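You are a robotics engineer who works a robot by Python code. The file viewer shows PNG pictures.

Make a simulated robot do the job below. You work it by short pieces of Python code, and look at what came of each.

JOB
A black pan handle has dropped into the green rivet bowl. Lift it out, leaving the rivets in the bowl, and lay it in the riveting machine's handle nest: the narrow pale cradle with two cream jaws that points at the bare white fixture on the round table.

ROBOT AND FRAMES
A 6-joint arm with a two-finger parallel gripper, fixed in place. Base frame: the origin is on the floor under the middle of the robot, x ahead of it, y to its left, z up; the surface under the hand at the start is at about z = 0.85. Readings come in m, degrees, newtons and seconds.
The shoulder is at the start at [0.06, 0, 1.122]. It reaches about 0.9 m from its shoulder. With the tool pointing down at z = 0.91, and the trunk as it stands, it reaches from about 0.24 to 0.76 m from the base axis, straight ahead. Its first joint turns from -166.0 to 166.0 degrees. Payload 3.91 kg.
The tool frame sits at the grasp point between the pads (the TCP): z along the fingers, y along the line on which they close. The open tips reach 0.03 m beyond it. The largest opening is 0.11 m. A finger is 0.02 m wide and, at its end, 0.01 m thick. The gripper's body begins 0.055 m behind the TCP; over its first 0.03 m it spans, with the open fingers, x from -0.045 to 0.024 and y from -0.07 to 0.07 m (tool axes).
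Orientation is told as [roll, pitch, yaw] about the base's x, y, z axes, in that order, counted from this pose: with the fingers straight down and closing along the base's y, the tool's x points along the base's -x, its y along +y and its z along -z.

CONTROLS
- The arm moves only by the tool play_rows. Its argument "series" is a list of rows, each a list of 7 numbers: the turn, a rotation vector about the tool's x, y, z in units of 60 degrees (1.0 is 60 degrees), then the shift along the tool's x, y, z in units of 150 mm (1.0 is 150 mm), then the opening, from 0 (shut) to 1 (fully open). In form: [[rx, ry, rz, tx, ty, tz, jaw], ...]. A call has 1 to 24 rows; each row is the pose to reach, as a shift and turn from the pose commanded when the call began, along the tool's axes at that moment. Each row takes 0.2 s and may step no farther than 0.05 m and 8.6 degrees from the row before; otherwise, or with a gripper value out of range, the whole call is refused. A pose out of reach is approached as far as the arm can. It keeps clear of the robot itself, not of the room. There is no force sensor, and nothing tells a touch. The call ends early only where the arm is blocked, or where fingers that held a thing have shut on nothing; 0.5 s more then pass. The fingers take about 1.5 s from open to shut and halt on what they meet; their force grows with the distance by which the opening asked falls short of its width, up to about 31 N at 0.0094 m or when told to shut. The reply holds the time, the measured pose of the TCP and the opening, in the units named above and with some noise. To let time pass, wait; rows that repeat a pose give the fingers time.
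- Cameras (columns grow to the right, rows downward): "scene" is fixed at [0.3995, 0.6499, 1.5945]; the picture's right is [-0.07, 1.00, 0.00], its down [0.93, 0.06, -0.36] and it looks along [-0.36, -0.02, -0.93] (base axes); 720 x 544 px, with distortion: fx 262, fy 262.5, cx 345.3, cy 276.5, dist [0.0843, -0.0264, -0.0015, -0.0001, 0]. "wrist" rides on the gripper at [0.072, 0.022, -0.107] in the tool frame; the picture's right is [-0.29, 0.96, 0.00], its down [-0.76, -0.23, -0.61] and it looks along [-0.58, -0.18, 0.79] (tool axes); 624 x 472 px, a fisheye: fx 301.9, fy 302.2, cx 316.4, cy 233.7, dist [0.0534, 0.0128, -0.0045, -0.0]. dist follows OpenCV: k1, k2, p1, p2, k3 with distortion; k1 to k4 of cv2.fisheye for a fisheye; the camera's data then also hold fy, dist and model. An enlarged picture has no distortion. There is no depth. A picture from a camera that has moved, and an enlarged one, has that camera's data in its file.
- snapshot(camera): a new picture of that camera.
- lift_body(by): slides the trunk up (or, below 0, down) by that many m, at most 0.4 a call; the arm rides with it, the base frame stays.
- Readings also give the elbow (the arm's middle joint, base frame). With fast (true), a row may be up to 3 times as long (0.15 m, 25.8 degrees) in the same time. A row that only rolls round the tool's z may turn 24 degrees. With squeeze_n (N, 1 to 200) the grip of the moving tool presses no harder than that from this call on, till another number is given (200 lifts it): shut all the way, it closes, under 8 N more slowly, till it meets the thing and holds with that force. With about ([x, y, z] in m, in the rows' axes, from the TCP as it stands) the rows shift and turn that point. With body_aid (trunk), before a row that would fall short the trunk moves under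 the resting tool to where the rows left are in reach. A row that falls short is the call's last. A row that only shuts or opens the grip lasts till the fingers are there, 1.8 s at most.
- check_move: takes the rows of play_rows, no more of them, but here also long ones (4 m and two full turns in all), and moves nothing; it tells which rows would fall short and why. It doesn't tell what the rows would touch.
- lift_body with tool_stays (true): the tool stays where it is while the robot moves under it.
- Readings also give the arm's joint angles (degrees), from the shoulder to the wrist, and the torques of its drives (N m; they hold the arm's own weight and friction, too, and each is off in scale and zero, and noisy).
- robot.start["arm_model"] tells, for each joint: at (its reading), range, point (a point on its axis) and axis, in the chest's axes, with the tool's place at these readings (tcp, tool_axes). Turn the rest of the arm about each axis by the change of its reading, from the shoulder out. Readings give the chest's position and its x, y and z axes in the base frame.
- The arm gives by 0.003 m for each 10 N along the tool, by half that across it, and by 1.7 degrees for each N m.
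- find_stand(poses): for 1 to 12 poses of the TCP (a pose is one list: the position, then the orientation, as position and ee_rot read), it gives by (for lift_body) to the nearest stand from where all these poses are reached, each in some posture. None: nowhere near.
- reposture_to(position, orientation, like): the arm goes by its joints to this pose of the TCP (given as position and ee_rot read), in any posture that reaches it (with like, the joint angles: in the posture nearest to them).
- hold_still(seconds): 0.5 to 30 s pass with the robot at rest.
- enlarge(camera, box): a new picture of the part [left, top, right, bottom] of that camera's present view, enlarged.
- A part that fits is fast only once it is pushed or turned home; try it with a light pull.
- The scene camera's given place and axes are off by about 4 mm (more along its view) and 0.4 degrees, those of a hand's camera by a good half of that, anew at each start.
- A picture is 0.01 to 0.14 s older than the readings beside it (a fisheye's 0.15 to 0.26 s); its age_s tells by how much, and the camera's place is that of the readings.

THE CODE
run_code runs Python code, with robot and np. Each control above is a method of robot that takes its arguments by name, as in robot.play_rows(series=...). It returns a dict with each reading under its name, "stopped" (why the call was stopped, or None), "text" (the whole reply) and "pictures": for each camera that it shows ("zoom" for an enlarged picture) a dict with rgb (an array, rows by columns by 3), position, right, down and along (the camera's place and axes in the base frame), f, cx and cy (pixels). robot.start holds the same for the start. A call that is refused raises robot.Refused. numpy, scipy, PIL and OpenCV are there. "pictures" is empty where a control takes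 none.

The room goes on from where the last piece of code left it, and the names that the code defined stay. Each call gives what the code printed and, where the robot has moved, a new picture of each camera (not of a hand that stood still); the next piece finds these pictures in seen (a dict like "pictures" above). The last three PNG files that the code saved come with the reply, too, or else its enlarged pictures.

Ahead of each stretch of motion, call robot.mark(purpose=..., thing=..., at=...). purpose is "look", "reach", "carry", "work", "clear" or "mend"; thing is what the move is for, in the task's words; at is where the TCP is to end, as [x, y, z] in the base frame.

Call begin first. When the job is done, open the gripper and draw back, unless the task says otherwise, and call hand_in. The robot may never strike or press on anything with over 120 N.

Request:
begin()

```text
The code runs in /workdir/runs/start0.
time: 0.0
position: [-0.3566, 0.5473, 1.0528]
ee_rot: [-0.1, -0.2, 0.0]
finger_gap: 0.1101
joint angles: [-127.3, 77.3, 0.0, 2.9, 0.0, 99.8, 127.2]
joint torques: [0.58, -23.56, -0.69, -8.78, 0.04, -0.27, 0.08]
elbow: [-0.1518, 0.2762, 1.2317]
trunk travel left (down, up): [-0.562, 0.028]
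chest position: [-0.0012, 0.0027, 1.1213]
chest axes: [[1.0, 0.0, 0.0014], [0.0, 1.0, -0.0019], [-0.0014, 0.0019, 1.0]]
at 0 s; pictures: scene, wrist
```

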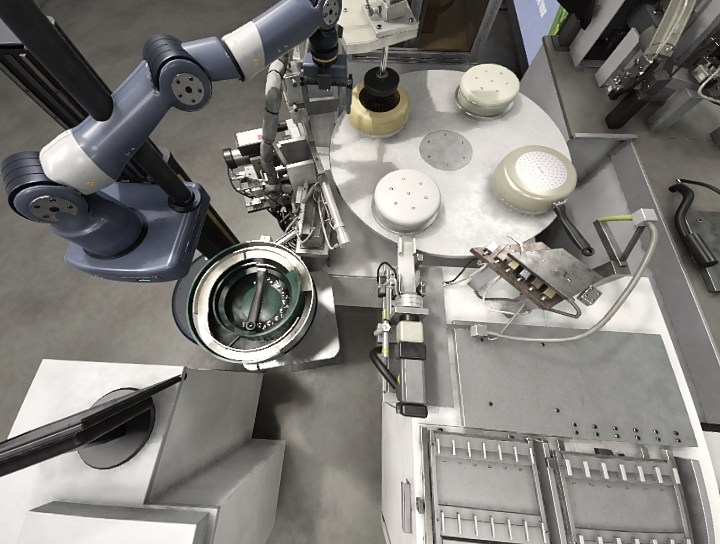

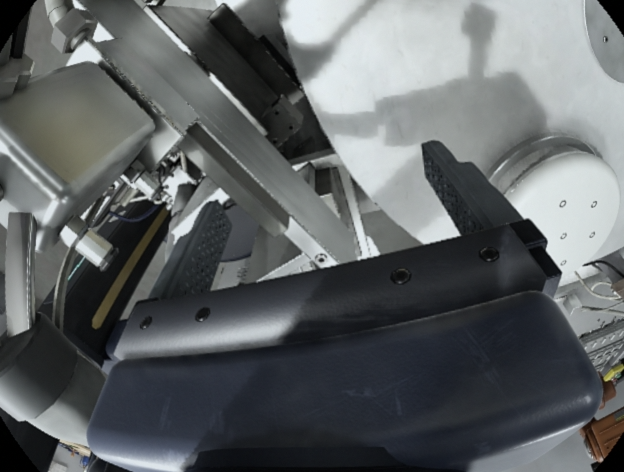

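```python
import json
print({k:v for k,v in robot.start.items() if k not in ('pictures',)})
for k,p in robot.start['pictures'].items():
    print(k,{a:b for a,b in p.items() if a!='rgb'})
from PIL import Image
r1=robot.enlarge(camera='scene',box=[180,230,330,380])
r2=robot.enlarge(camera='scene',box=[350,210,470,330])
r3=robot.enlarge(camera='scene',box=[200,0,480,280])
for r in (r1,r2,r3):
    print({a:b for a,b in r['pictures']['zoom'].items() if a!='rgb'}, r['pictures']['zoom']['rgb'].shape)
```

```text
{'stopped': None, 'text': 'time: 0.0\nposition: [-0.3566, 0.5473, 1.0528]\nee_rot: [-0.1, -0.2, 0.0]\nfinger_gap: 0.1101\njoint angles: [-127.3, 77.3, 0.0, 2.9, 0.0, 99.8, 127.2]\njoint torques: [0.58, -23.56, -0.69, -8.78, 0.04, -0.27, 0.08]\nelbow: [-0.1518, 0.2762, 1.2317]\ntrunk travel left (down, up): [-0.562, 0.028]\nchest position: [-0.0012, 0.0027, 1.1213]\nchest axes: [[1.0, 0.0, 0.0014], [0.0, 1.0, -0.0019], [-0.0014, 0.0019, 1.0]]', 'time': 0.0, 'position': [-0.3566, 0.5473, 1.0528], 'ee_rot': [-0.1, -0.2, 0.0], 'finger_gap': 0.1101, 'joint angles': [-127.3, 77.3, 0.0, 2.9, 0.0, 99.8, 127.2], 'joint torques': [0.58, -23.56, -0.69, -8.78, 0.04, -0.27, 0.08], 'elbow': [-0.1518, 0.2762, 1.2317], 'trunk travel left (down, up)': [-0.562, 0.028], 'chest position': [-0.0012, 0.0027, 1.1213], 'chest axes': [[1.0, 0.0, 0.0014], [0.0, 1.0, -0.0019], [-0.0014, 0.0019, 1.0]], 'arm_model': {'at': [-127.25, 77.29, 0.0, 2.88, -0.02, 99.79, 127.25], 'range': [[-164.0, 164.0], [-84.0, 118.0], [0.0, 0.0], [2.0, 152.0], [-164.0, 164.0], [-115.0, 115.0], [-172.0, 172.0]], 'point': [[0.0613, -0.0018, -0.1656], [0.0615, -0.0021, 0.0001], [-0.0029, 0.0826, 0.0243], [-0.1493, 0.2751, 0.1102], [-0.2165, 0.3635, 0.0993], [-0.3527, 0.5426, 0.1388], [-0.3528, 0.5428, 0.0688]], 'axis':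 [[-0.0014, 0.0019, -1.0], [-0.796, -0.6053, 0.0], [0.0, 0.0, 0.0], [-0.796, -0.6053, 0.0], [-0.5962, 0.7839, 0.1731], [-0.796, -0.6053, -0.0003], [-0.0016, 0.0027, -1.0]], 'slides': [False, False, False, False, False, False, False], 'tcp': [-0.3531, 0.5432, -0.0662], 'tool_axes': [[-1.0, 0.0, 0.0016], [0.0, 1.0, 0.0027], [-0.0016, 0.0027, -1.0]]}}
scene {'position': array([0.3995, 0.6499, 1.5945]), 'right': array([-0.0684,  0.9977,  0.    ]), 'down': array([ 0.9294,  0.0637, -0.3635]), 'along': array([-0.3627, -0.0248, -0.9316]), 'f': 262.0, 'cx': 345.3, 'cy': 276.5, 'fy': 262.5, 'dist': array([ 0.0843, -0.0264, -0.0015, -0.0001,  0.    ]), 'model': 'radial', 'age_s': 0.016}
wrist {'position': array([-0.4277,  0.5691,  1.1594]), 'right': array([ 2.886e-01,  9.575e-01, -8.000e-04]), 'down': array([ 0.7596, -0.2284,  0.609 ]), 'along': array([ 0.5829, -0.1763, -0.7932]), 'f': 301.9, 'cx': 316.4, 'cy': 233.7, 'fy': 302.2, 'dist': array([ 0.0534,  0.0128, -0.0045, -0.    ]), 'model': 'fisheye', 'age_s': 0.192}
{'position': array([0.3995, 0.6499, 1.5945]), 'right': array([-0.0684,  0.9977,  0.    ]), 'down': array([ 0.9294,  0.0637, -0.3635]), 'along': array([-0.3627, -0.0248, -0.9316]), 'f': 964.5, 'cx': 683.7, 'cy': 170.1, 'age_s': 0.016} (546, 720, 3)
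{'position': array([0.3995, 0.6499, 1.5945]), 'right': array([-0.0684,  0.9977,  0.    ]), 'down': array([ 0.9294,  0.0637, -0.3635]), 'along': array([-0.3627, -0.0248, -0.9316]), 'f': 1201.0, 'cx': 68.0, 'cy': 302.1, 'age_s': 0.016} (546, 720, 3)
{'position': array([0.3995, 0.6499, 1.5945]), 'right': array([-0.0684,  0.9977,  0.    ]), 'down': array([ 0.9294,  0.0637, -0.3635]), 'along': array([-0.3627, -0.0248, -0.9316]), 'f': 543.5, 'cx': 370.3, 'cy': 539.0, 'age_s': 0.016} (546, 720, 3)
at 0 s; pictures: 002_zoom.png, 003_zoom.png, 004_zoom.png
```

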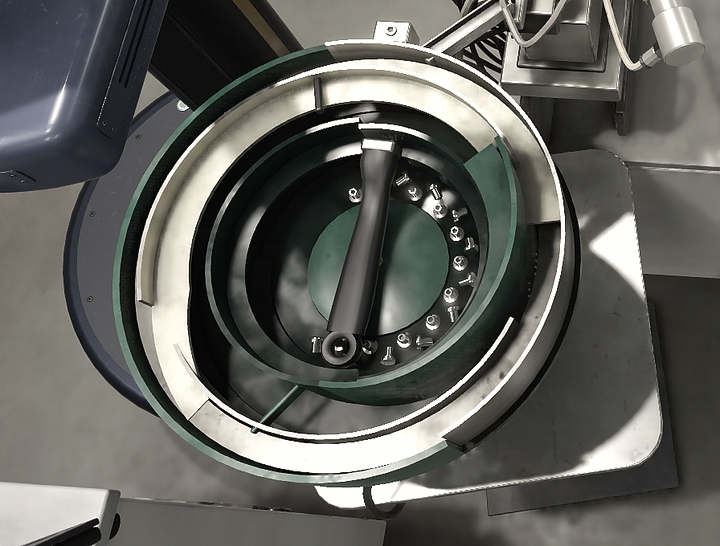

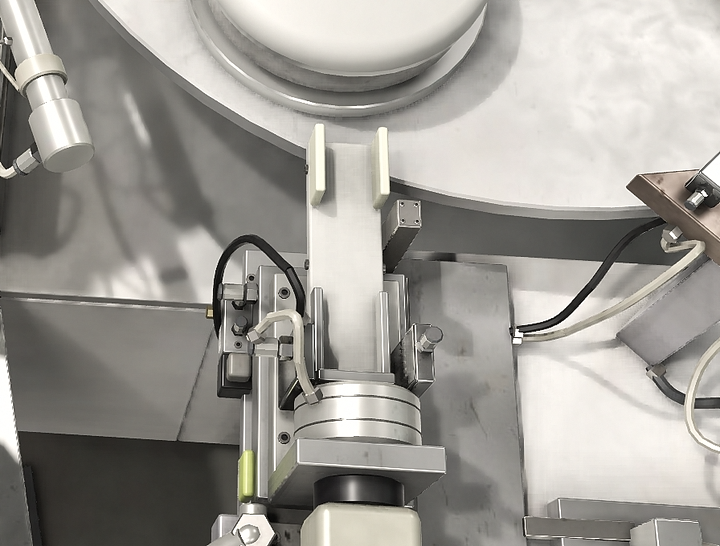

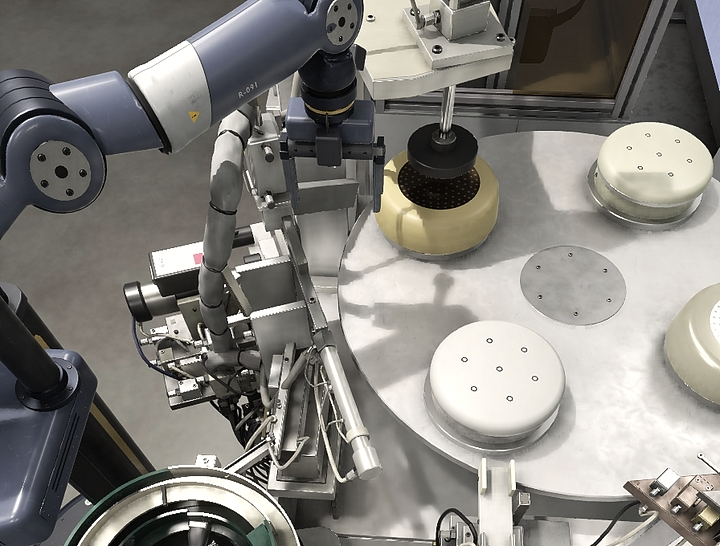

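```python
z={}
z['h']=robot.enlarge(camera='scene',box=[220,255,300,335])['pictures']['zoom']
z['n']=robot.enlarge(camera='scene',box=[370,225,450,310])['pictures']['zoom']
z['p']=robot.enlarge(camera='scene',box=[490,140,630,280])['pictures']['zoom']
for k in z: print(k,{a:b for a,b in z[k].items() if a in('f','cx','cy')})
```

```text
h {'f': 1802.8, 'cx': 938.6, 'cy': 146.9}
n {'f': 1692.2, 'cx': -53.7, 'cy': 330.5}
p {'f': 1063.5, 'cx': -468.4, 'cy': 531.4}
at 0 s; pictures: 005_zoom.png, 006_zoom.png, 007_zoom.png
```

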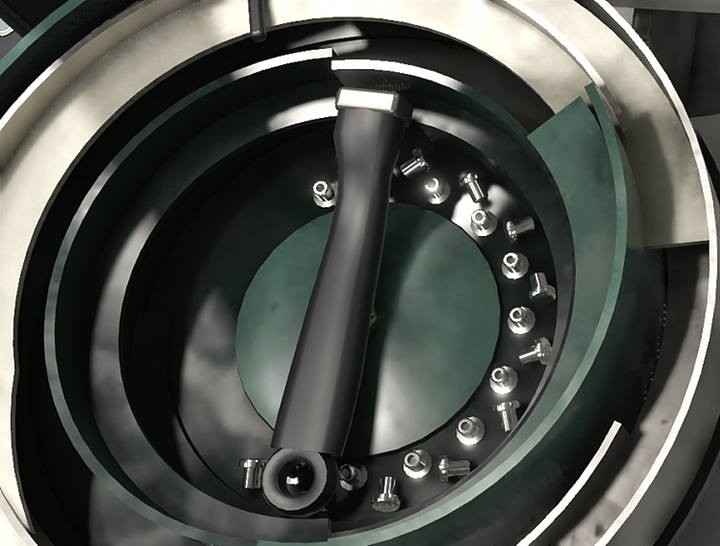

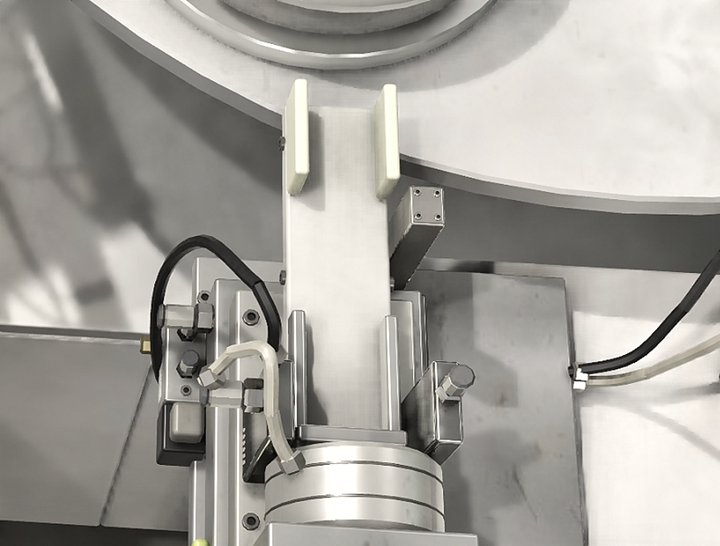

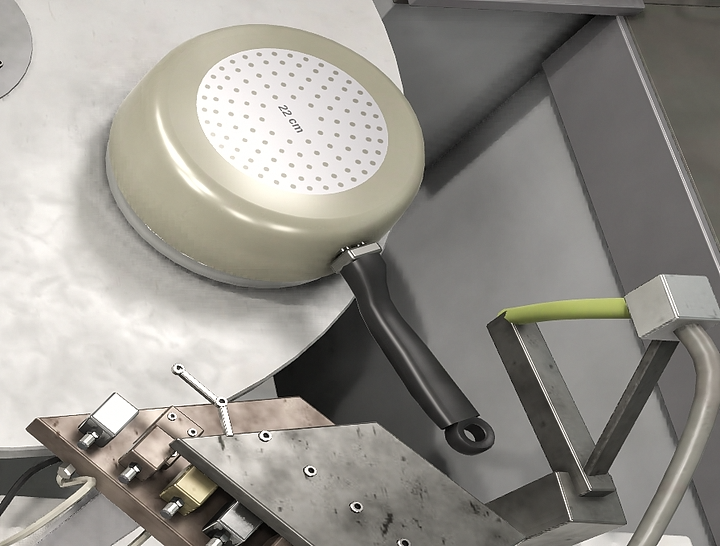

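```python
import cv2
from scipy.spatial.transform import Rotation as Rot, Slerp
def Rc(p): return np.stack([p['right'],p['down'],p['along']],1)
def ray(p,uv):
    uv=np.array(uv,float).reshape(-1,1,2)
    K=np.array([[p['f'],0,p['cx']],[0,p.get('fy',p['f']),p['cy']],[0,0,1]])
    m=p.get('model')
    if m=='fisheye': n=cv2.fisheye.undistortPoints(uv,K,np.array(p['dist'],float))
    elif m=='radial': n=cv2.undistortPointsIter(uv,K,np.array(p['dist'],float),None,None,(3,100,1e-9)) if hasattr(cv2,'undistortPointsIter') else cv2.undistortPoints(uv,K,np.array(p['dist'],float))
    else: n=(uv-[p['cx'],p['cy']])/[K[0,0],K[1,1]]
    n=n.reshape(-1,2); d=np.c_[n,np.ones(len(n))]@Rc(p).T
    d/=np.linalg.norm(d,axis=1)[:,None]
    return d[0] if len(d)==1 else d
def proj(p,X):
    X=np.array(X,float).reshape(-1,3); c=(X-p['position'])@Rc(p)
    K=np.array([[p['f'],0,p['cx']],[0,p.get('fy',p['f']),p['cy']],[0,0,1]])
    m=p.get('model')
    if m=='fisheye': u=cv2.fisheye.projectPoints(c.reshape(-1,1,3),np.zeros(3),np.zeros(3),K,np.array(p['dist'],float))[0]
    elif m=='radial': u=cv2.projectPoints(c,np.zeros(3),np.zeros(3),K,np.array(p['dist'],float))[0]
    else: u=c[:,:2]/c[:,2:]*[K[0,0],K[1,1]]+[p['cx'],p['cy']]
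    return u.reshape(-1,2)
def onz(p,uv,zz):
    d=ray(p,uv); o=np.array(p['position'])
    return o+d*((zz-o[2])/d[...,2:3])
def tri(obs):
    A=np.zeros((3,3));b=np.zeros(3);L=[]
    for p,uv in obs:
        d=ray(p,uv);o=np.array(p['position']);M=np.eye(3)-np.outer(d,d);A+=M;b+=M@o;L.append((M,o))
    X=np.linalg.solve(A,b)
    return X.round(4),[round(float(np.linalg.norm(M@(X-o))),4) for M,o in L]
S0=robot.start['pictures']['scene'];W0=robot.start['pictures']['wrist']
z['w1']=robot.enlarge(camera='wrist',box=[470,120,624,340])['pictures']['zoom']
z['f']=robot.enlarge(camera='scene',box=[360,120,480,245])['pictures']['zoom']
z['m']=robot.enlarge(camera='scene',box=[220,100,380,270])['pictures']['zoom']
```

```text
at 0 s; pictures: 008_zoom.png, 009_zoom.png, 010_zoom.png
```

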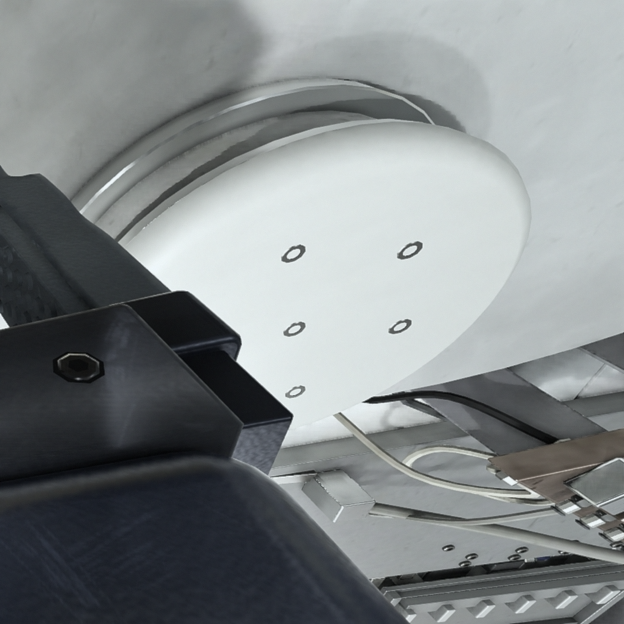

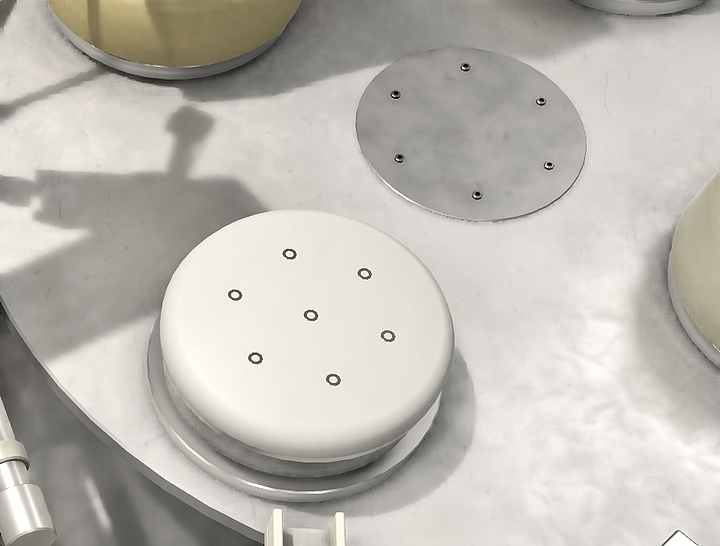

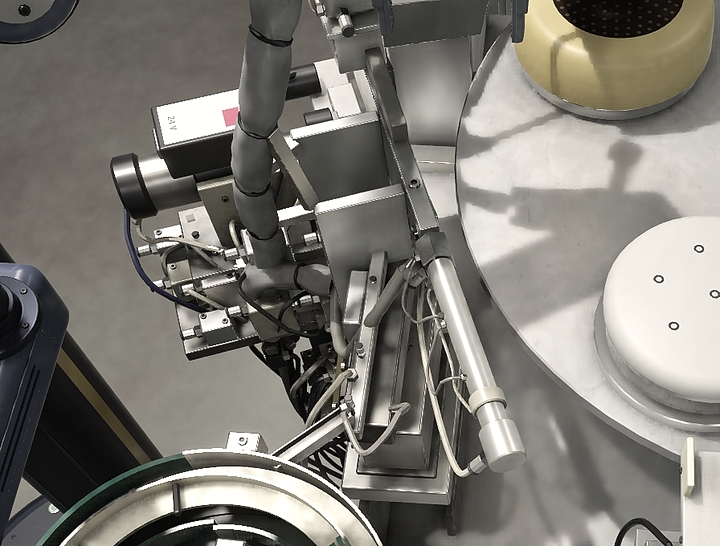

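```python
for a,b in [((293,254),(290,254)),((410,250),(364,273)),((294,329),(310,315)),((400,326),(388,336)),((295,391),(333,379))]:
    print(tri([(z['w1'],a),(z['f'],b)]))
print('disc',tri([(W0,(605,39)),(z['f'],(399,158))]),tri([(W0,(605,39)),(z['f'],(395,94))]))
print('screw on the bar',tri([(W0,(321,260)),(z['m'],(415,183))]))
for zz in (0.7,0.75,0.8,0.85,0.9,0.95):
    print(zz,'ferrule',onz(z['h'],(368,100),zz).round(3),'ring',onz(z['h'],(296,480),zz).round(3),'nest jawL',onz(z['n'],(300,82),zz).round(3),'jawR',onz(z['n'],(390,86),zz).round(3),'end',onz(z['n'],(350,430),zz).round(3))
for zz in (0.75,0.8,0.85):
    a=onz(z['p'],(358,255),zz);b=onz(z['p'],(470,435),zz);print(zz,a,b,np.linalg.norm(a-b))
    print(' pan', np.linalg.norm(onz(z['p'],(107,160),zz)-onz(z['p'],(424,160),zz)))
print(proj(S0,robot.start['position']))
Image.fromarray(W0['rgb']).resize((1248,944),Image.LANCZOS).save('w.png')
Image.fromarray(S0['rgb']).resize((1440,1088),Image.LANCZOS).save('s.png')
```

```text
(array([-0.2092,  0.796 ,  0.9166]), [0.0007, 0.0007])
(array([-0.1958,  0.8487,  0.9169]), [0.0011, 0.0011])
(array([-0.1566,  0.8098,  0.9166]), [0.0011, 0.0011])
(array([-0.1424,  0.8636,  0.9164]), [0.001, 0.001])
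(array([-0.1038,  0.8245,  0.9164]), [0.001, 0.001])
disc (array([-0.3751,  0.901 ,  0.8492]), [0.0009, 0.0009]) (array([-0.3854,  0.8758,  0.8892]), [0.0122, 0.0122])
screw on the bar (array([-0.241 ,  0.5172,  0.948 ]), [0.0, 0.0])
0.7 ferrule [0.045 0.318 0.7  ] ring [0.25 0.32 0.7 ] nest jawL [-0.123  0.828  0.7  ] jawR [-0.124  0.881  0.7  ] end [0.095 0.854 0.7  ]
0.75 ferrule [0.065 0.336 0.75 ] ring [0.259 0.338 0.75 ] nest jawL [-0.094  0.818  0.75 ] jawR [-0.095  0.869  0.75 ] end [0.112 0.842 0.75 ]
0.8 ferrule [0.085 0.355 0.8  ] ring [0.267 0.357 0.8  ] nest jawL [-0.065  0.808  0.8  ] jawR [-0.066  0.856  0.8  ] end [0.129 0.831 0.8  ]
0.85 ferrule [0.105 0.374 0.85 ] ring [0.275 0.375 0.85 ] nest jawL [-0.036  0.798  0.85 ] jawR [-0.037  0.843  0.85 ] end [0.146 0.819 0.85 ]
0.9 ferrule [0.124 0.392 0.9  ] ring [0.284 0.394 0.9  ] nest jawL [-0.007  0.788  0.9  ] jawR [-0.007  0.83   0.9  ] end [0.163 0.808 0.9  ]
0.95 ferrule [0.144 0.411 0.95 ] ring [0.292 0.412 0.95 ] nest jawL [0.023 0.778 0.95 ] jawR [0.022 0.817 0.95 ] end [0.18  0.797 0.95 ]
0.75 [-0.26368813  1.39027767  0.75      ] [-0.07722992  1.44846088  0.75      ] 0.19532524525265765
 pan 0.31284473114691613
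0.8 [-0.22442299  1.3464424   0.8       ] [-0.04900434  1.40118079  0.8       ] 0.18376069550412846
 pan 0.29432224854496736
0.85 [-0.18515786  1.30260713  0.85      ] [-0.02077877  1.35390069  0.85      ] 0.17219614575559933
 pan 0.2757997659430185
[[327.737091    98.43745048]]
at 0 s; pictures: w.png, s.png
```

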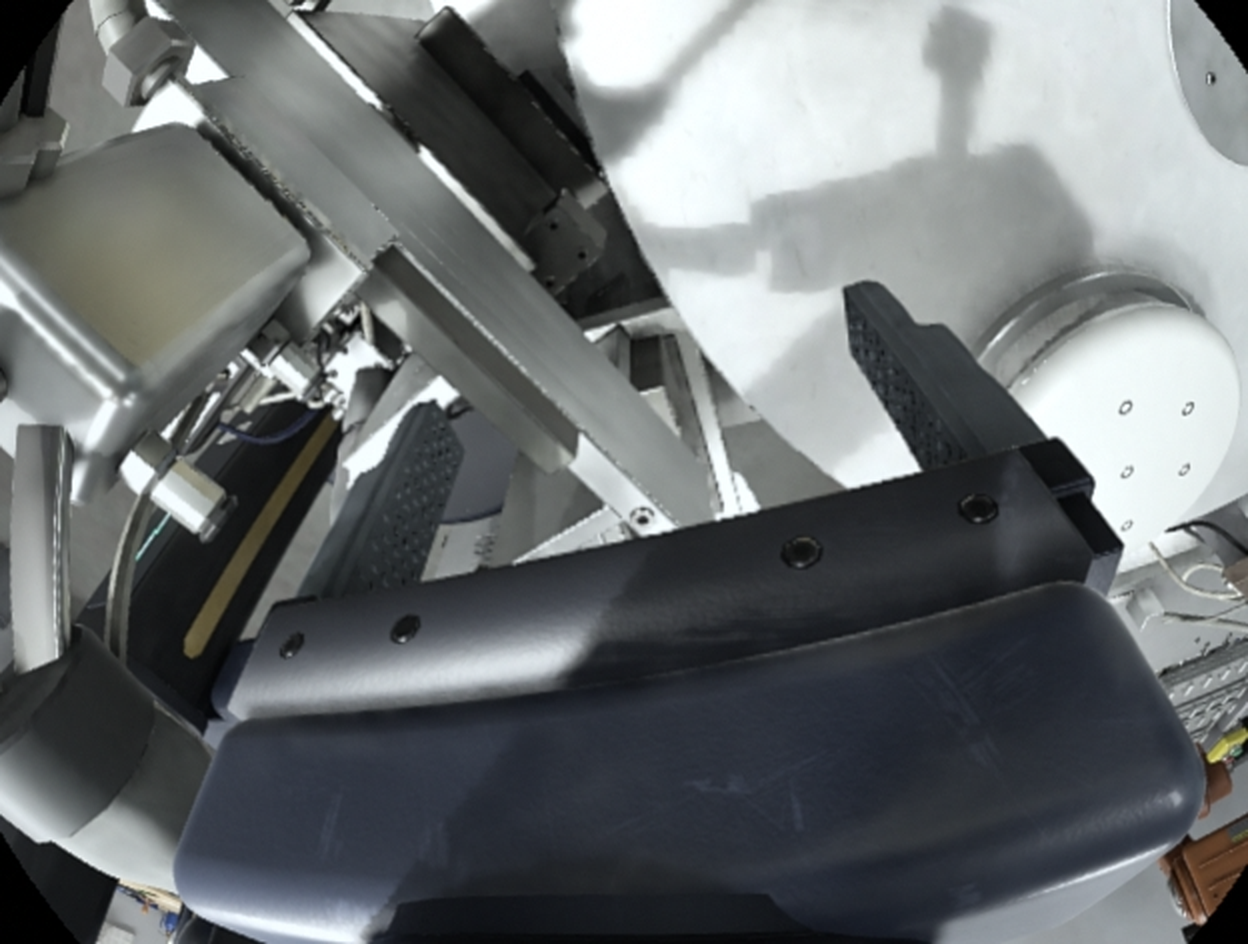

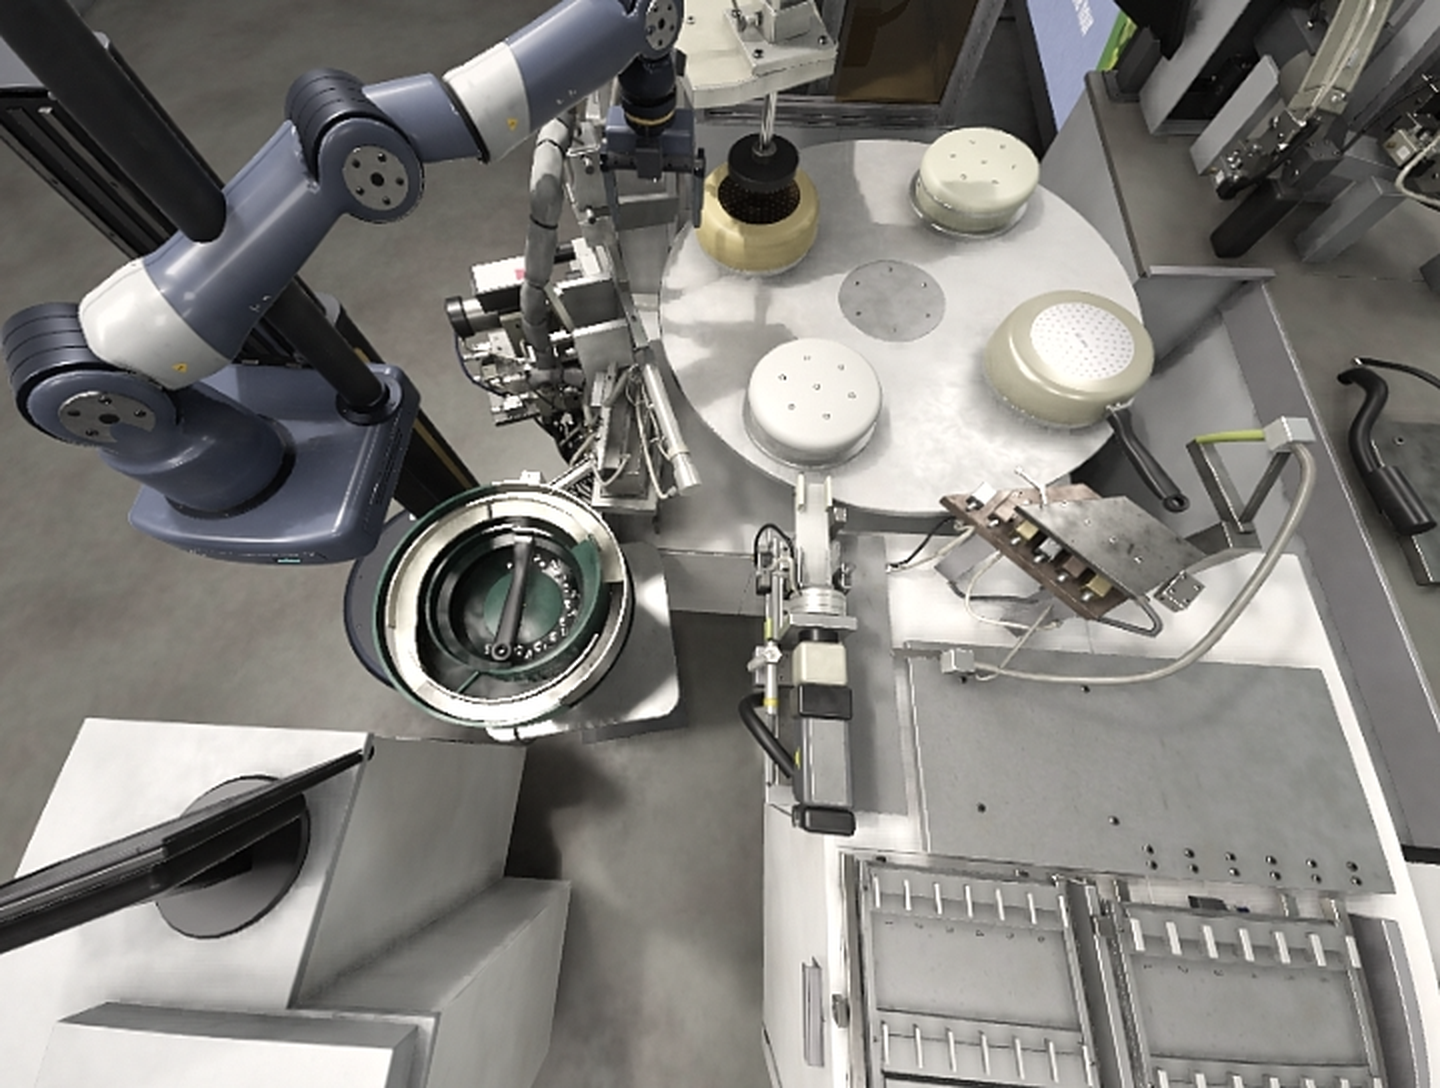

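```python
n=z['n']
for zz in (0.89,0.9,0.91):
    print(zz,[onz(n,u,zz).round(4) for u in [(300,82),(302,172),(390,86),(393,178)]])
for zz in (0.86,0.87,0.88):
    print(zz,'jawbottom',[onz(n,u,zz).round(4) for u in [(293,195),(381,199)]],'floor',[onz(n,u,zz).round(4) for u in [(340,108),(285,250),(388,250),(340,425)]])
for zz in (0.88,0.89,0.9):
    print(zz,'rails',[onz(n,u,zz).round(4) for u in [(299,312),(391,318),(302,424),(396,428)]])
for roll in (0,20,25,30,33,36,40,45):
    r=np.radians(roll)
    out=[]
    for e in (0,0.02):
        P=np.array([0.075,0.81,0.89])-e*np.array([0,np.sin(r),-np.cos(r)])
        out.append(robot.find_stand(poses=[list(P)+[roll,0,0]])['text'])
    print(roll,out)
z['n2']=robot.enlarge(camera='scene',box=[385,230,430,275])['pictures']['zoom']
z['h1']=robot.enlarge(camera='scene',box=[240,258,285,298])['pictures']['zoom']
z['h2']=robot.enlarge(camera='scene',box=[232,295,277,335])['pictures']['zoom']
```

```text
0.89 [array([-0.0124,  0.7898,  0.89  ]), array([0.0352, 0.7904, 0.89  ]), array([-0.0132,  0.8323,  0.89  ]), array([0.0354, 0.8324, 0.89  ])]
0.9 [array([-0.0066,  0.7878,  0.9   ]), array([0.0404, 0.7884, 0.9   ]), array([-0.0073,  0.8297,  0.9   ]), array([0.0406, 0.8298, 0.9   ])]
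0.91 [array([-7.000e-04,  7.858e-01,  9.100e-01]), array([0.0455, 0.7864, 0.91  ]), array([-0.0014,  0.8271,  0.91  ]), array([0.0458, 0.8272, 0.91  ])]
0.86 jawbottom [array([0.0323, 0.7919, 0.86  ]), array([0.0316, 0.8341, 0.86  ])] floor [array([-0.0167,  0.8152,  0.86  ]), array([0.0616, 0.788 , 0.86  ]), array([0.0583, 0.8367, 0.86  ]), array([0.1474, 0.8126, 0.86  ])]
0.87 jawbottom [array([0.0373, 0.79  , 0.87  ]), array([0.0366, 0.8316, 0.87  ])] floor [array([-0.011,  0.813,  0.87 ]), array([0.0662, 0.7861, 0.87  ]), array([0.0629, 0.8342, 0.87  ]), array([0.1508, 0.8104, 0.87  ])]
0.88 jawbottom [array([0.0423, 0.7881, 0.88  ]), array([0.0416, 0.8291, 0.88  ])] floor [array([-0.0054,  0.8107,  0.88  ]), array([0.0708, 0.7842, 0.88  ]), array([0.0676, 0.8317, 0.88  ]), array([0.1543, 0.8082, 0.88  ])]
0.88 rails [array([0.1013, 0.7904, 0.88  ]), array([0.1014, 0.8321, 0.88  ]), array([0.155 , 0.7914, 0.88  ]), array([0.154 , 0.8329, 0.88  ])]
0.89 rails [array([0.1055, 0.7885, 0.89  ]), array([0.1056, 0.8296, 0.89  ]), array([0.1584, 0.7894, 0.89  ]), array([0.1574, 0.8304, 0.89  ])]
0.9 rails [array([0.1097, 0.7865, 0.9   ]), array([0.1098, 0.827 , 0.9   ]), array([0.1618, 0.7874, 0.9   ]), array([0.1608, 0.8278, 0.9   ])]
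0 ['by: None', 'by: None']
20 ['by: None', 'by: None']
25 ['by: None', 'by: None']
30 ['by: None', 'by: None']
33 ['by: None', 'by: None']
36 ['by: None', 'by: None']
40 ['by: None', 'by: None']
45 ['by: None', 'by: 0.0']
at 0 s; pictures: scene, wrist, 027_zoom.png, 028_zoom.png, 029_zoom.png
```

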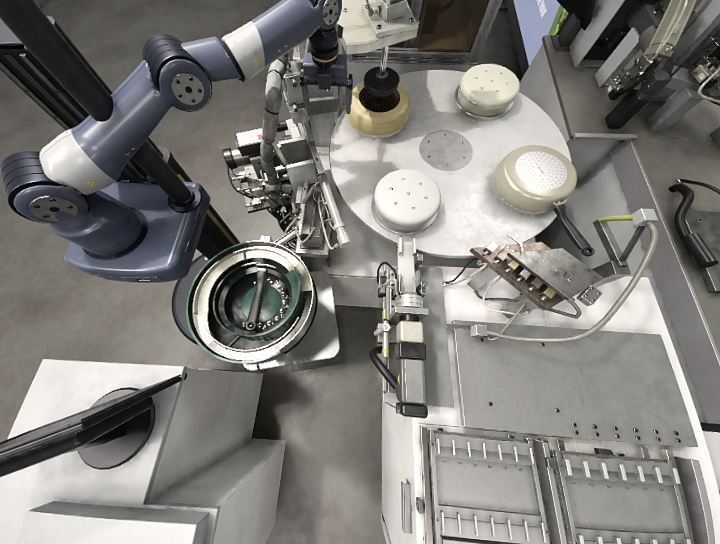

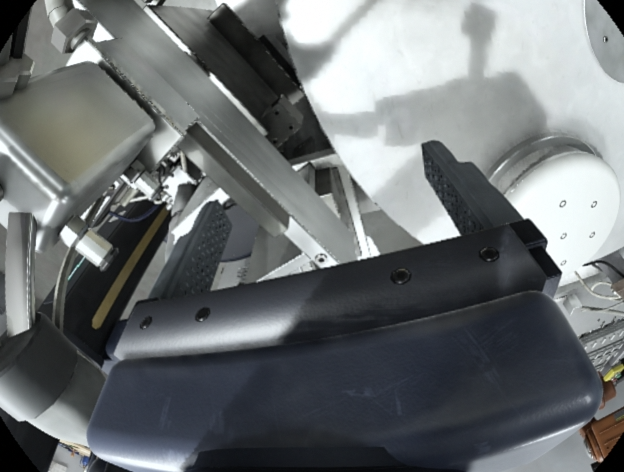

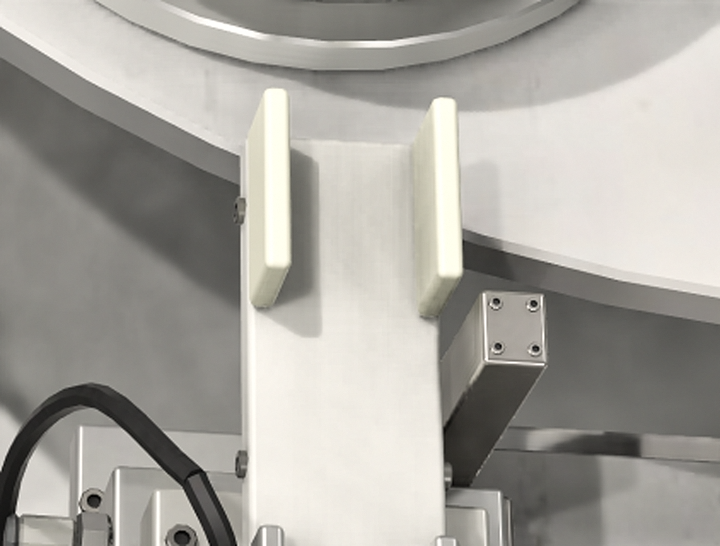

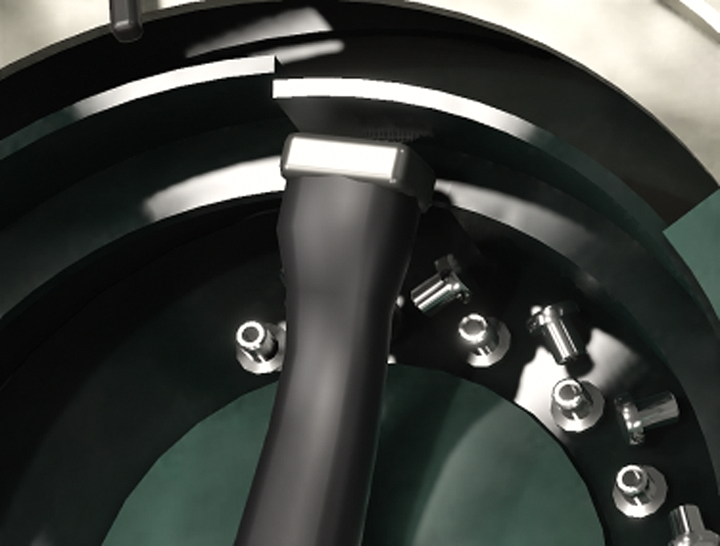

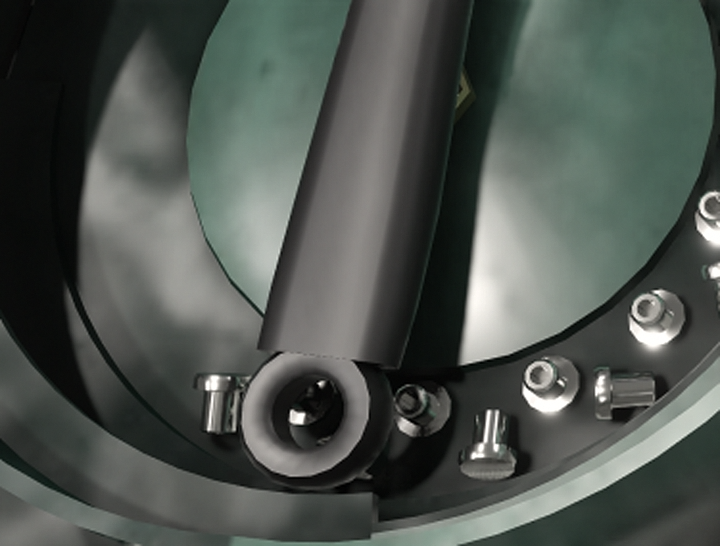

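```python
R0=np.diag([-1.,1,-1])
def Rof(e): return Rot.from_euler('xyz',e,degrees=True).as_matrix()@R0
def eof(R): return Rot.from_matrix(R@R0.T).as_euler('xyz',degrees=True)
cur={'p':np.array(robot.start['position']),'R':Rof(robot.start['ee_rot']),'jaw':1.0}
def row(p,R,jaw):
    return [float(v) for v in list(np.degrees(Rot.from_matrix(cur['R'].T@R).as_rotvec())/60)+list(cur['R'].T@(np.array(p)-cur['p'])/0.15)+[jaw]]
am=robot.start['arm_model']
CH=np.array(robot.start['chest position']);CA=np.array(robot.start['chest axes']).T
def fk(q,dz=0):
    T=np.eye(4);pts=[]
    for i in range(7):
        a=np.array(am['axis'][i]);p=np.array(am['point'][i])
        pts.append(T[:3,:3]@p+T[:3,3])
        if np.linalg.norm(a)<0.5: continue
        R=Rot.from_rotvec(a/np.linalg.norm(a)*np.radians(q[i]-am['at'][i])).as_matrix()
        M=np.eye(4);M[:3,:3]=R;M[:3,3]=p-R@p;T=T@M
    p=T[:3,:3]@np.array(am['tcp'])+T[:3,3];R=T[:3,:3]@np.array(am['tool_axes']).T
    o=CH+[0,0,dz]
    return CA@p+o,CA@R,[CA@x+o for x in pts]
from scipy.optimize import least_squares
idx=[0,1,3,4,5,6]
def ik(p,R,q0,dz=0):
    rg=np.array(am['range'])[idx]
    def f(x):
        q=np.zeros(7);q[idx]=x;pp,RR,_=fk(q,dz)
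        return np.r_[pp-p,0.3*Rot.from_matrix(RR@R.T).as_rotvec()]*100
    s=least_squares(f,np.clip(np.array(q0)[idx],rg[:,0]+.5,rg[:,1]-.5),bounds=(rg[:,0],rg[:,1]))
    q=np.zeros(7);q[idx]=s.x
    return q.round(1),round(float(np.linalg.norm(s.fun))/100,4)
print(fk(robot.start['joint angles'])[:2])
for roll in (25,28,30,32,34,36,40):
    r=np.radians(roll)
    P=np.array([0.075,0.809,0.895])-0.02*np.array([0,np.sin(r),-np.cos(r)])
    print(roll,P.round(3),ik(P,Rof([roll,0,0]),[-90,80,20,0,50,0,90]),ik(P,Rof([roll,0,0]),[-90,80,0,20,0,50,90],-0.04))
    print('   ',robot.check_move(series=[row([0.07,0.6,1.05],Rof([roll,0,0]),1),row(P,Rof([roll,0,0]),1)])['text'])
```

```text
(array([-0.35467269,  0.5452823 ,  1.05333664]), array([[-1.00000063e+00, -1.80870567e-03, -5.12424828e-05],
       [-1.80172475e-03,  1.00000382e+00,  3.60189448e-05],
       [ 5.11773137e-05,  3.61114210e-05, -1.00000771e+00]]))
25 [0.075 0.801 0.913] (array([-88.8,  91. ,   0. ,   2. ,   0.6,  60.7,  88.7]), 0.0128) (array([-88.8,  87.8,   0. ,   2. ,   0.5,  64. ,  88.7]), 0.0126)
    would fall short: row 1, 2 (row 1: the arm would meet the robot's body; short by 0.267 m and 16.0 degrees; no clear posture reaches the last pose from here; it does with the tool turned by [30.0, 0.0, 0.0] degrees about the base axes; with body_aid the robot looks for a place from which the rows are in reach)
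28 [0.075 0.8   0.913] (array([-88.8,  91.4,   0. ,   2. ,   0.7,  58.3,  88.6]), 0.004) (array([-88.8,  88.1,   0. ,   2. ,   0.6,  61.6,  88.6]), 0.0036)
    would fall short: row 1, 2 (row 1: the arm would meet the robot's body; short by 0.276 m and 18.0 degrees; no clear posture reaches the last pose from here; it does with the tool turned by [30.0, 0.0, 0.0] degrees about the base axes; with body_aid the robot looks for a place from which the rows are in reach)
30 [0.075 0.799 0.912] (array([-88.8,  90.2,   0. ,   4.9,   0.7,  54.9,  88.5]), 0.0) (array([-88.8,  86.6,   0. ,   5.7,   0.7,  57.7,  88.6]), 0.0)
    would fall short: row 1, 2 (row 1: the arm would meet the robot's body; short by 0.28 m and 20.0 degrees; another posture of the arm reaches the last pose; with body_aid the robot looks for a place from which the rows are in reach)
32 [0.075 0.798 0.912] (array([-88.8,  87.4,   0. ,  11.7,   0.9,  49. ,  88.4]), 0.0) (array([-88.8,  83.7,   0. ,  12.5,   0.8,  51.9,  88.5]), 0.0)
    would fall short: row 1, 2 (row 1: the arm would meet the robot's body; short by 0.284 m and 21.0 degrees; another posture of the arm reaches the last pose; with body_aid the robot looks for a place from which the rows are in reach)
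34 [0.075 0.798 0.912] (array([-88.8,  85.3,   0. ,  16.7,   1. ,  44. ,  88.3]), 0.0) (array([-88.8,  81.6,   0. ,  17.5,   0.9,  46.9,  88.3]), 0.0)
    would fall short: row 1, 2 (row 1: the arm would meet the robot's body; short by 0.287 m and 23.0 degrees; another posture of the arm reaches the last pose; with body_aid the robot looks for a place from which the rows are in reach)
36 [0.075 0.797 0.911] (array([-88.7,  83.8,   0. ,  20.8,   1.2,  39.5,  88.1]), 0.0) (array([-88.7,  80. ,   0. ,  21.6,   1.1,  42.4,  88.2]), 0.0)
    would fall short: row 1, 2 (row 1: the arm would meet the robot's body; short by 0.293 m and 25.0 degrees; another posture of the arm reaches the last pose; with body_aid the robot looks for a place from which the rows are in reach)
40 [0.075 0.796 0.91 ] (array([-88.7,  81.6,   0. ,  27.3,   1.6,  31.2,  87.7]), 0.0) (array([-88.7,  77.6,   0. ,  28.3,   1.5,  34. ,  87.8]), 0.0)
    would fall short: row 1, 2 (row 1: the arm would meet the robot's body; short by 0.3 m and 28.0 degrees; another posture of the arm reaches the last pose; with body_aid the robot looks for a place from which the rows are in reach)
at 0 s; pictures: scene, wrist
```

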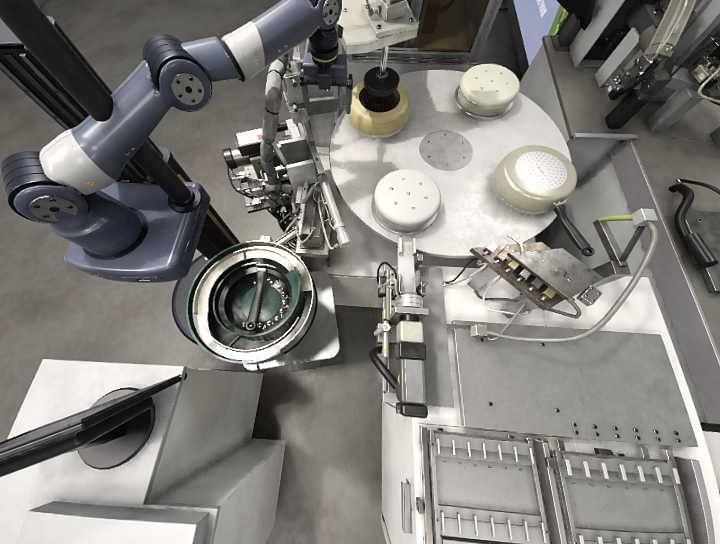

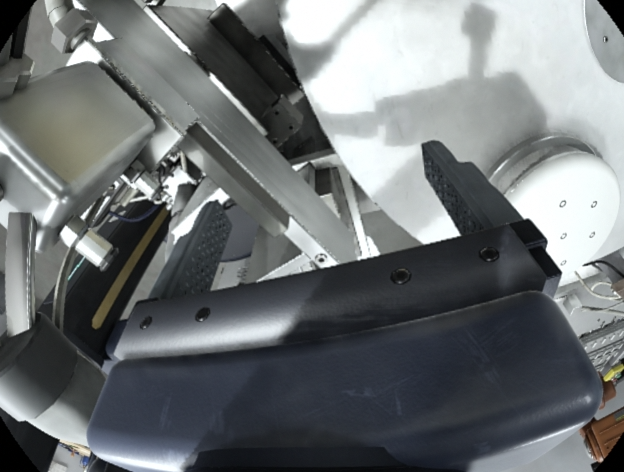

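```python
z['b']=robot.enlarge(camera='scene',box=[0,0,260,290])['pictures']['zoom']
def chk(ps,**k):
    t=robot.check_move(series=[row(p,Rof(e),1) for p,e in ps],**k)['text'];print(ps,'\n    ',t)
chk([([-0.1,0.55,1.06],[0,0,0])])
chk([([0.18,0.40,1.06],[0,0,0])])
chk([([-0.2,0.62,1.06],[0,0,0]),([0,0.67,1.06],[0,0,0])])
chk([([-0.2,0.62,1.06],[0,0,0]),([0,0.67,1.06],[0,0,0]),([0.18,0.40,1.02],[0,0,0])])
chk([([-0.2,0.58,1.06],[0,0,0]),([0,0.58,1.05],[0,0,0]),([0.18,0.37,1.0],[0,0,0]),([0.18,0.37,0.82],[0,0,0])])
chk([([-0.2,0.62,1.06],[0,0,0]),([0,0.67,1.06],[0,0,0]),([0.18,0.37,1.0],[30,0,0]),([0.18,0.36,0.82],[30,0,0])])
q=robot.start['joint angles']
for t in np.linspace(0,1,11):
    p=cur['p']*(1-t)+t*np.array([0.07,0.6,1.05]);q,e=ik(p,Rof([30*t,0,0]),q);print(t.round(1),q,e,fk(q)[2][3].round(3))
```

```text
[([-0.1, 0.55, 1.06], [0, 0, 0])] 
     every row is in reach
[([0.18, 0.4, 1.06], [0, 0, 0])] 
     would fall short: row 1 (row 1: the arm would meet the robot's body; short by 0.438 m and 0.0 degrees; another posture of the arm reaches the last pose; with body_aid the robot looks for a place from which the rows are in reach)
[([-0.2, 0.62, 1.06], [0, 0, 0]), ([0, 0.67, 1.06], [0, 0, 0])] 
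     every row is in reach
[([-0.2, 0.62, 1.06], [0, 0, 0]), ([0, 0.67, 1.06], [0, 0, 0]), ([0.18, 0.4, 1.02], [0, 0, 0])] 
     every row is in reach
[([-0.2, 0.58, 1.06], [0, 0, 0]), ([0, 0.58, 1.05], [0, 0, 0]), ([0.18, 0.37, 1.0], [0, 0, 0]), ([0.18, 0.37, 0.82], [0, 0, 0])] 
     every row is in reach
[([-0.2, 0.62, 1.06], [0, 0, 0]), ([0, 0.67, 1.06], [0, 0, 0]), ([0.18, 0.37, 1.0], [30, 0, 0]), ([0.18, 0.36, 0.82], [30, 0, 0])] 
     every row is in reach
0.0 [-127.3   77.8    0.     2.    -0.   100.   127.3] 0.0017 [-0.151  0.279  1.228]
0.1 [-124.7   66.7    0.    24.2   -1.7   86.6  124.7] 0.0 [-0.123  0.266  1.293]
0.2 [-121.7   60.1    0.    37.2   -3.2   77.6  122.3] 0.0 [-0.098  0.256  1.329]
0.3 [-118.6   55.2    0.    46.9   -4.6   70.1  119.8] 0.0 [-0.075  0.248  1.354]
0.4 [-115.1   51.2    0.    54.6   -5.7   63.4  117.2] 0.0 [-0.052  0.241  1.373]
0.5 [-111.4   48.     0.    61.    -6.5   57.1  114.2] 0.0 [-0.031  0.234  1.387]
0.6 [-107.4   45.5    0.    66.2   -6.8   51.3  110.8] 0.0 [-0.011  0.228  1.398]
0.7 [-103.1   43.5    0.    70.5   -6.5   45.7  106.8] 0.0 [0.008 0.224 1.406]
0.8 [-98.5  42.1   0.   73.8  -5.3  40.5 101.8] 0.0 [0.028 0.22  1.412]
0.9 [-93.8  41.3   0.   76.2  -2.9  35.6  95.7] 0.0 [0.046 0.218 1.415]
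1.0 [-88.9  41.1   0.   77.6   1.1  31.3  88.1] 0.0 [0.064 0.217 1.415]
at 0 s; pictures: scene, wrist, 039_zoom.png
```

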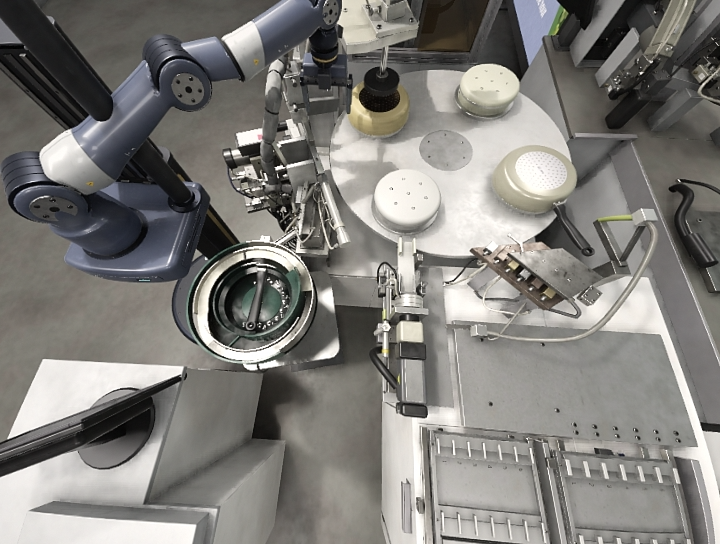

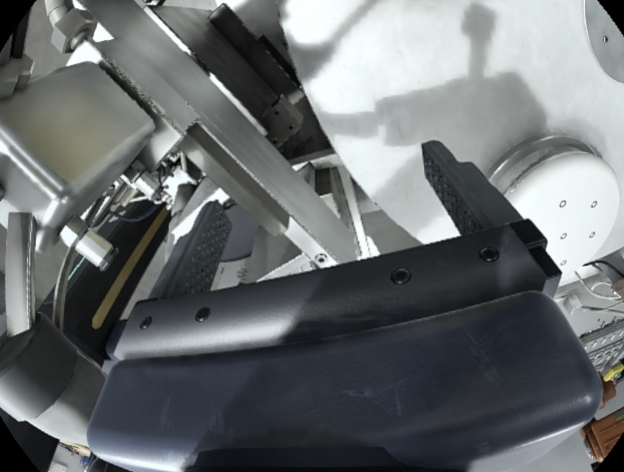

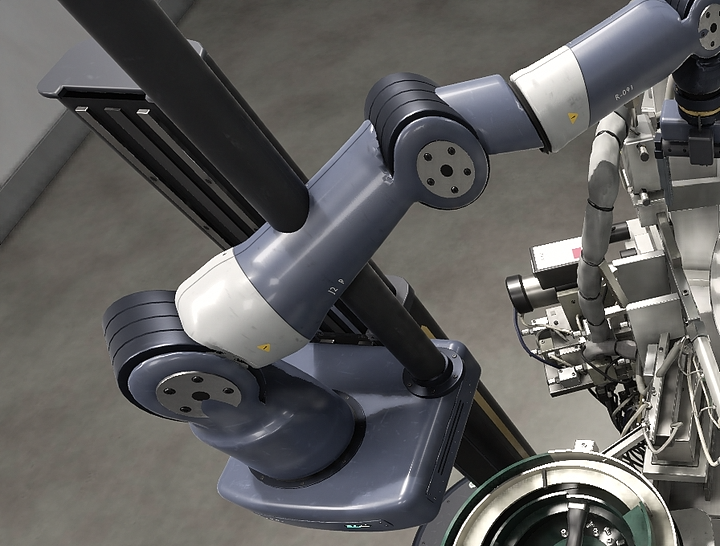

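```python
from scipy.interpolate import CubicSpline, PchipInterpolator
cur['R']=Rof([0,0,0])
def plan(wps,step=0.04,ang=7.0,nmin=3,ease=True):
    # wps: list of (p, R, jaw); smooth path from the commanded pose
    P=np.array([cur['p']]+[w[0] for w in wps],float);Rs=[cur['R']]+[w[1] for w in wps];J=[cur['jaw']]+[w[2] for w in wps]
    d=[max(np.linalg.norm(P[i+1]-P[i])/step,np.degrees(Rot.from_matrix(Rs[i].T@Rs[i+1]).magnitude())/ang,1e-3) for i in range(len(wps))]
    s=np.r_[0,np.cumsum(d)]
    sp=PchipInterpolator(s,P);sl=Slerp(s,Rot.from_matrix(np.array(Rs)))
    N=max(nmin,int(np.ceil(s[-1]*1.05))+(2 if ease else 0))
    w=np.ones(N)
    if ease and N>=4: w[0]=w[-1]=0.35;w[1]=w[-2]=0.75
    t=np.clip(np.cumsum(w)/w.sum()*s[-1],0,s[-1])
    return [(sp(x),sl(x).as_matrix(),float(np.interp(x,s,J))) for x in t]
def go(wps,dry=False,kw={},**k):
    pl=plan(wps,**k);rows=[row(*x) for x in pl]
    c=robot.check_move(series=rows)['text'];print(len(rows),'rows:',c)
    if dry or 'every row' not in c: return None
    r=robot.play_rows(series=rows,**kw);print(r['text'])
    if r['stopped'] is None: cur.update(p=pl[-1][0],R=pl[-1][1],jaw=pl[-1][2])
    else: cur.update(p=np.array(r['position']),R=Rof(r['ee_rot']),jaw=pl[-1][2]);print('STOPPED',r['stopped'])
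    return r
robot.mark(purpose='reach',thing='black pan handle',at=[0.05,0.55,1.05])
r=go([([-0.18,0.585,1.06],Rof([0,0,0]),0.85),([0.05,0.55,1.05],Rof([0,0,0]),0.65)])
```

```text
13 rows: every row is in reach
time: 3.7
position: [0.0509, 0.5461, 1.05]
ee_rot: [0.0, -0.2, 0.1]
finger_gap: 0.0709
joint angles: [-90.8, 45.5, 0.0, 64.2, 0.0, 70.2, 90.7]
joint torques: [0.55, -19.1, 0.86, -7.4, 0.1, -0.43, -0.1]
elbow: [0.0549, 0.2411, 1.3976]
joints allow a turn about the tool's z of: [80.0, -260.0]
trunk travel left (down, up): [-0.562, 0.028]
chest position: [-0.0001, 0.0017, 1.1226]
chest axes: [[1.0, 0.0, 0.0003], [0.0, 1.0, -0.0018], [-0.0003, 0.0018, 1.0]]
at 4 s; pictures: scene, wrist
```

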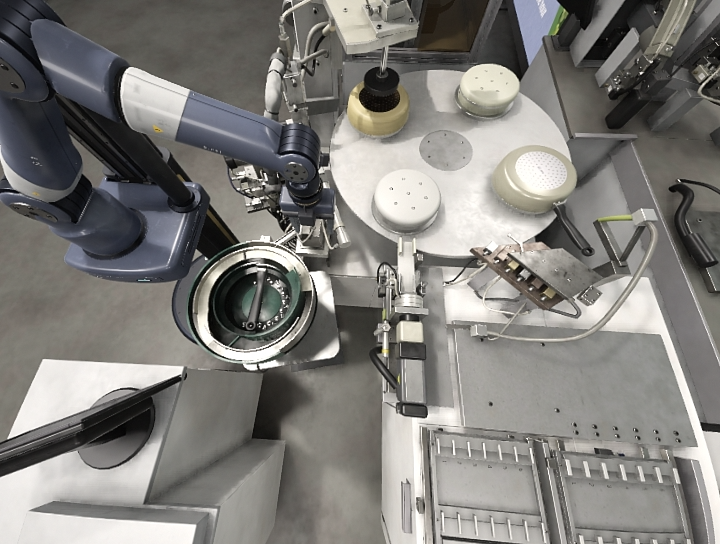

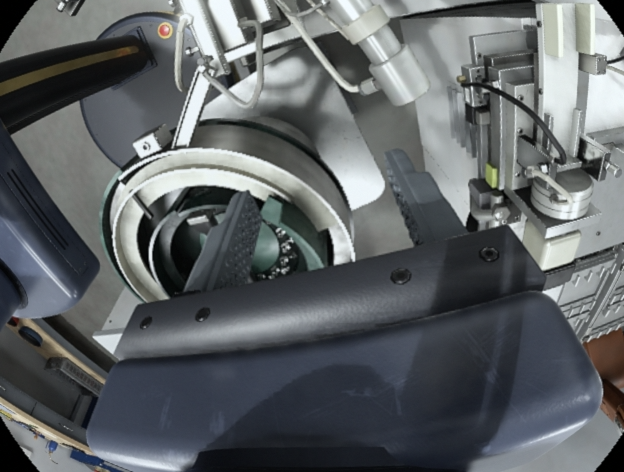

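```python
W1=seen['wrist'];S1=seen['scene']
z['wn']=robot.enlarge(camera='wrist',box=[450,0,624,230])['pictures']['zoom']
z['wb']=robot.enlarge(camera='wrist',box=[120,130,340,310])['pictures']['zoom']
z['wb2']=robot.enlarge(camera='wrist',box=[175,185,305,290])['pictures']['zoom']
```

```text
at 4 s; pictures: 050_zoom.png, 051_zoom.png, 052_zoom.png
```

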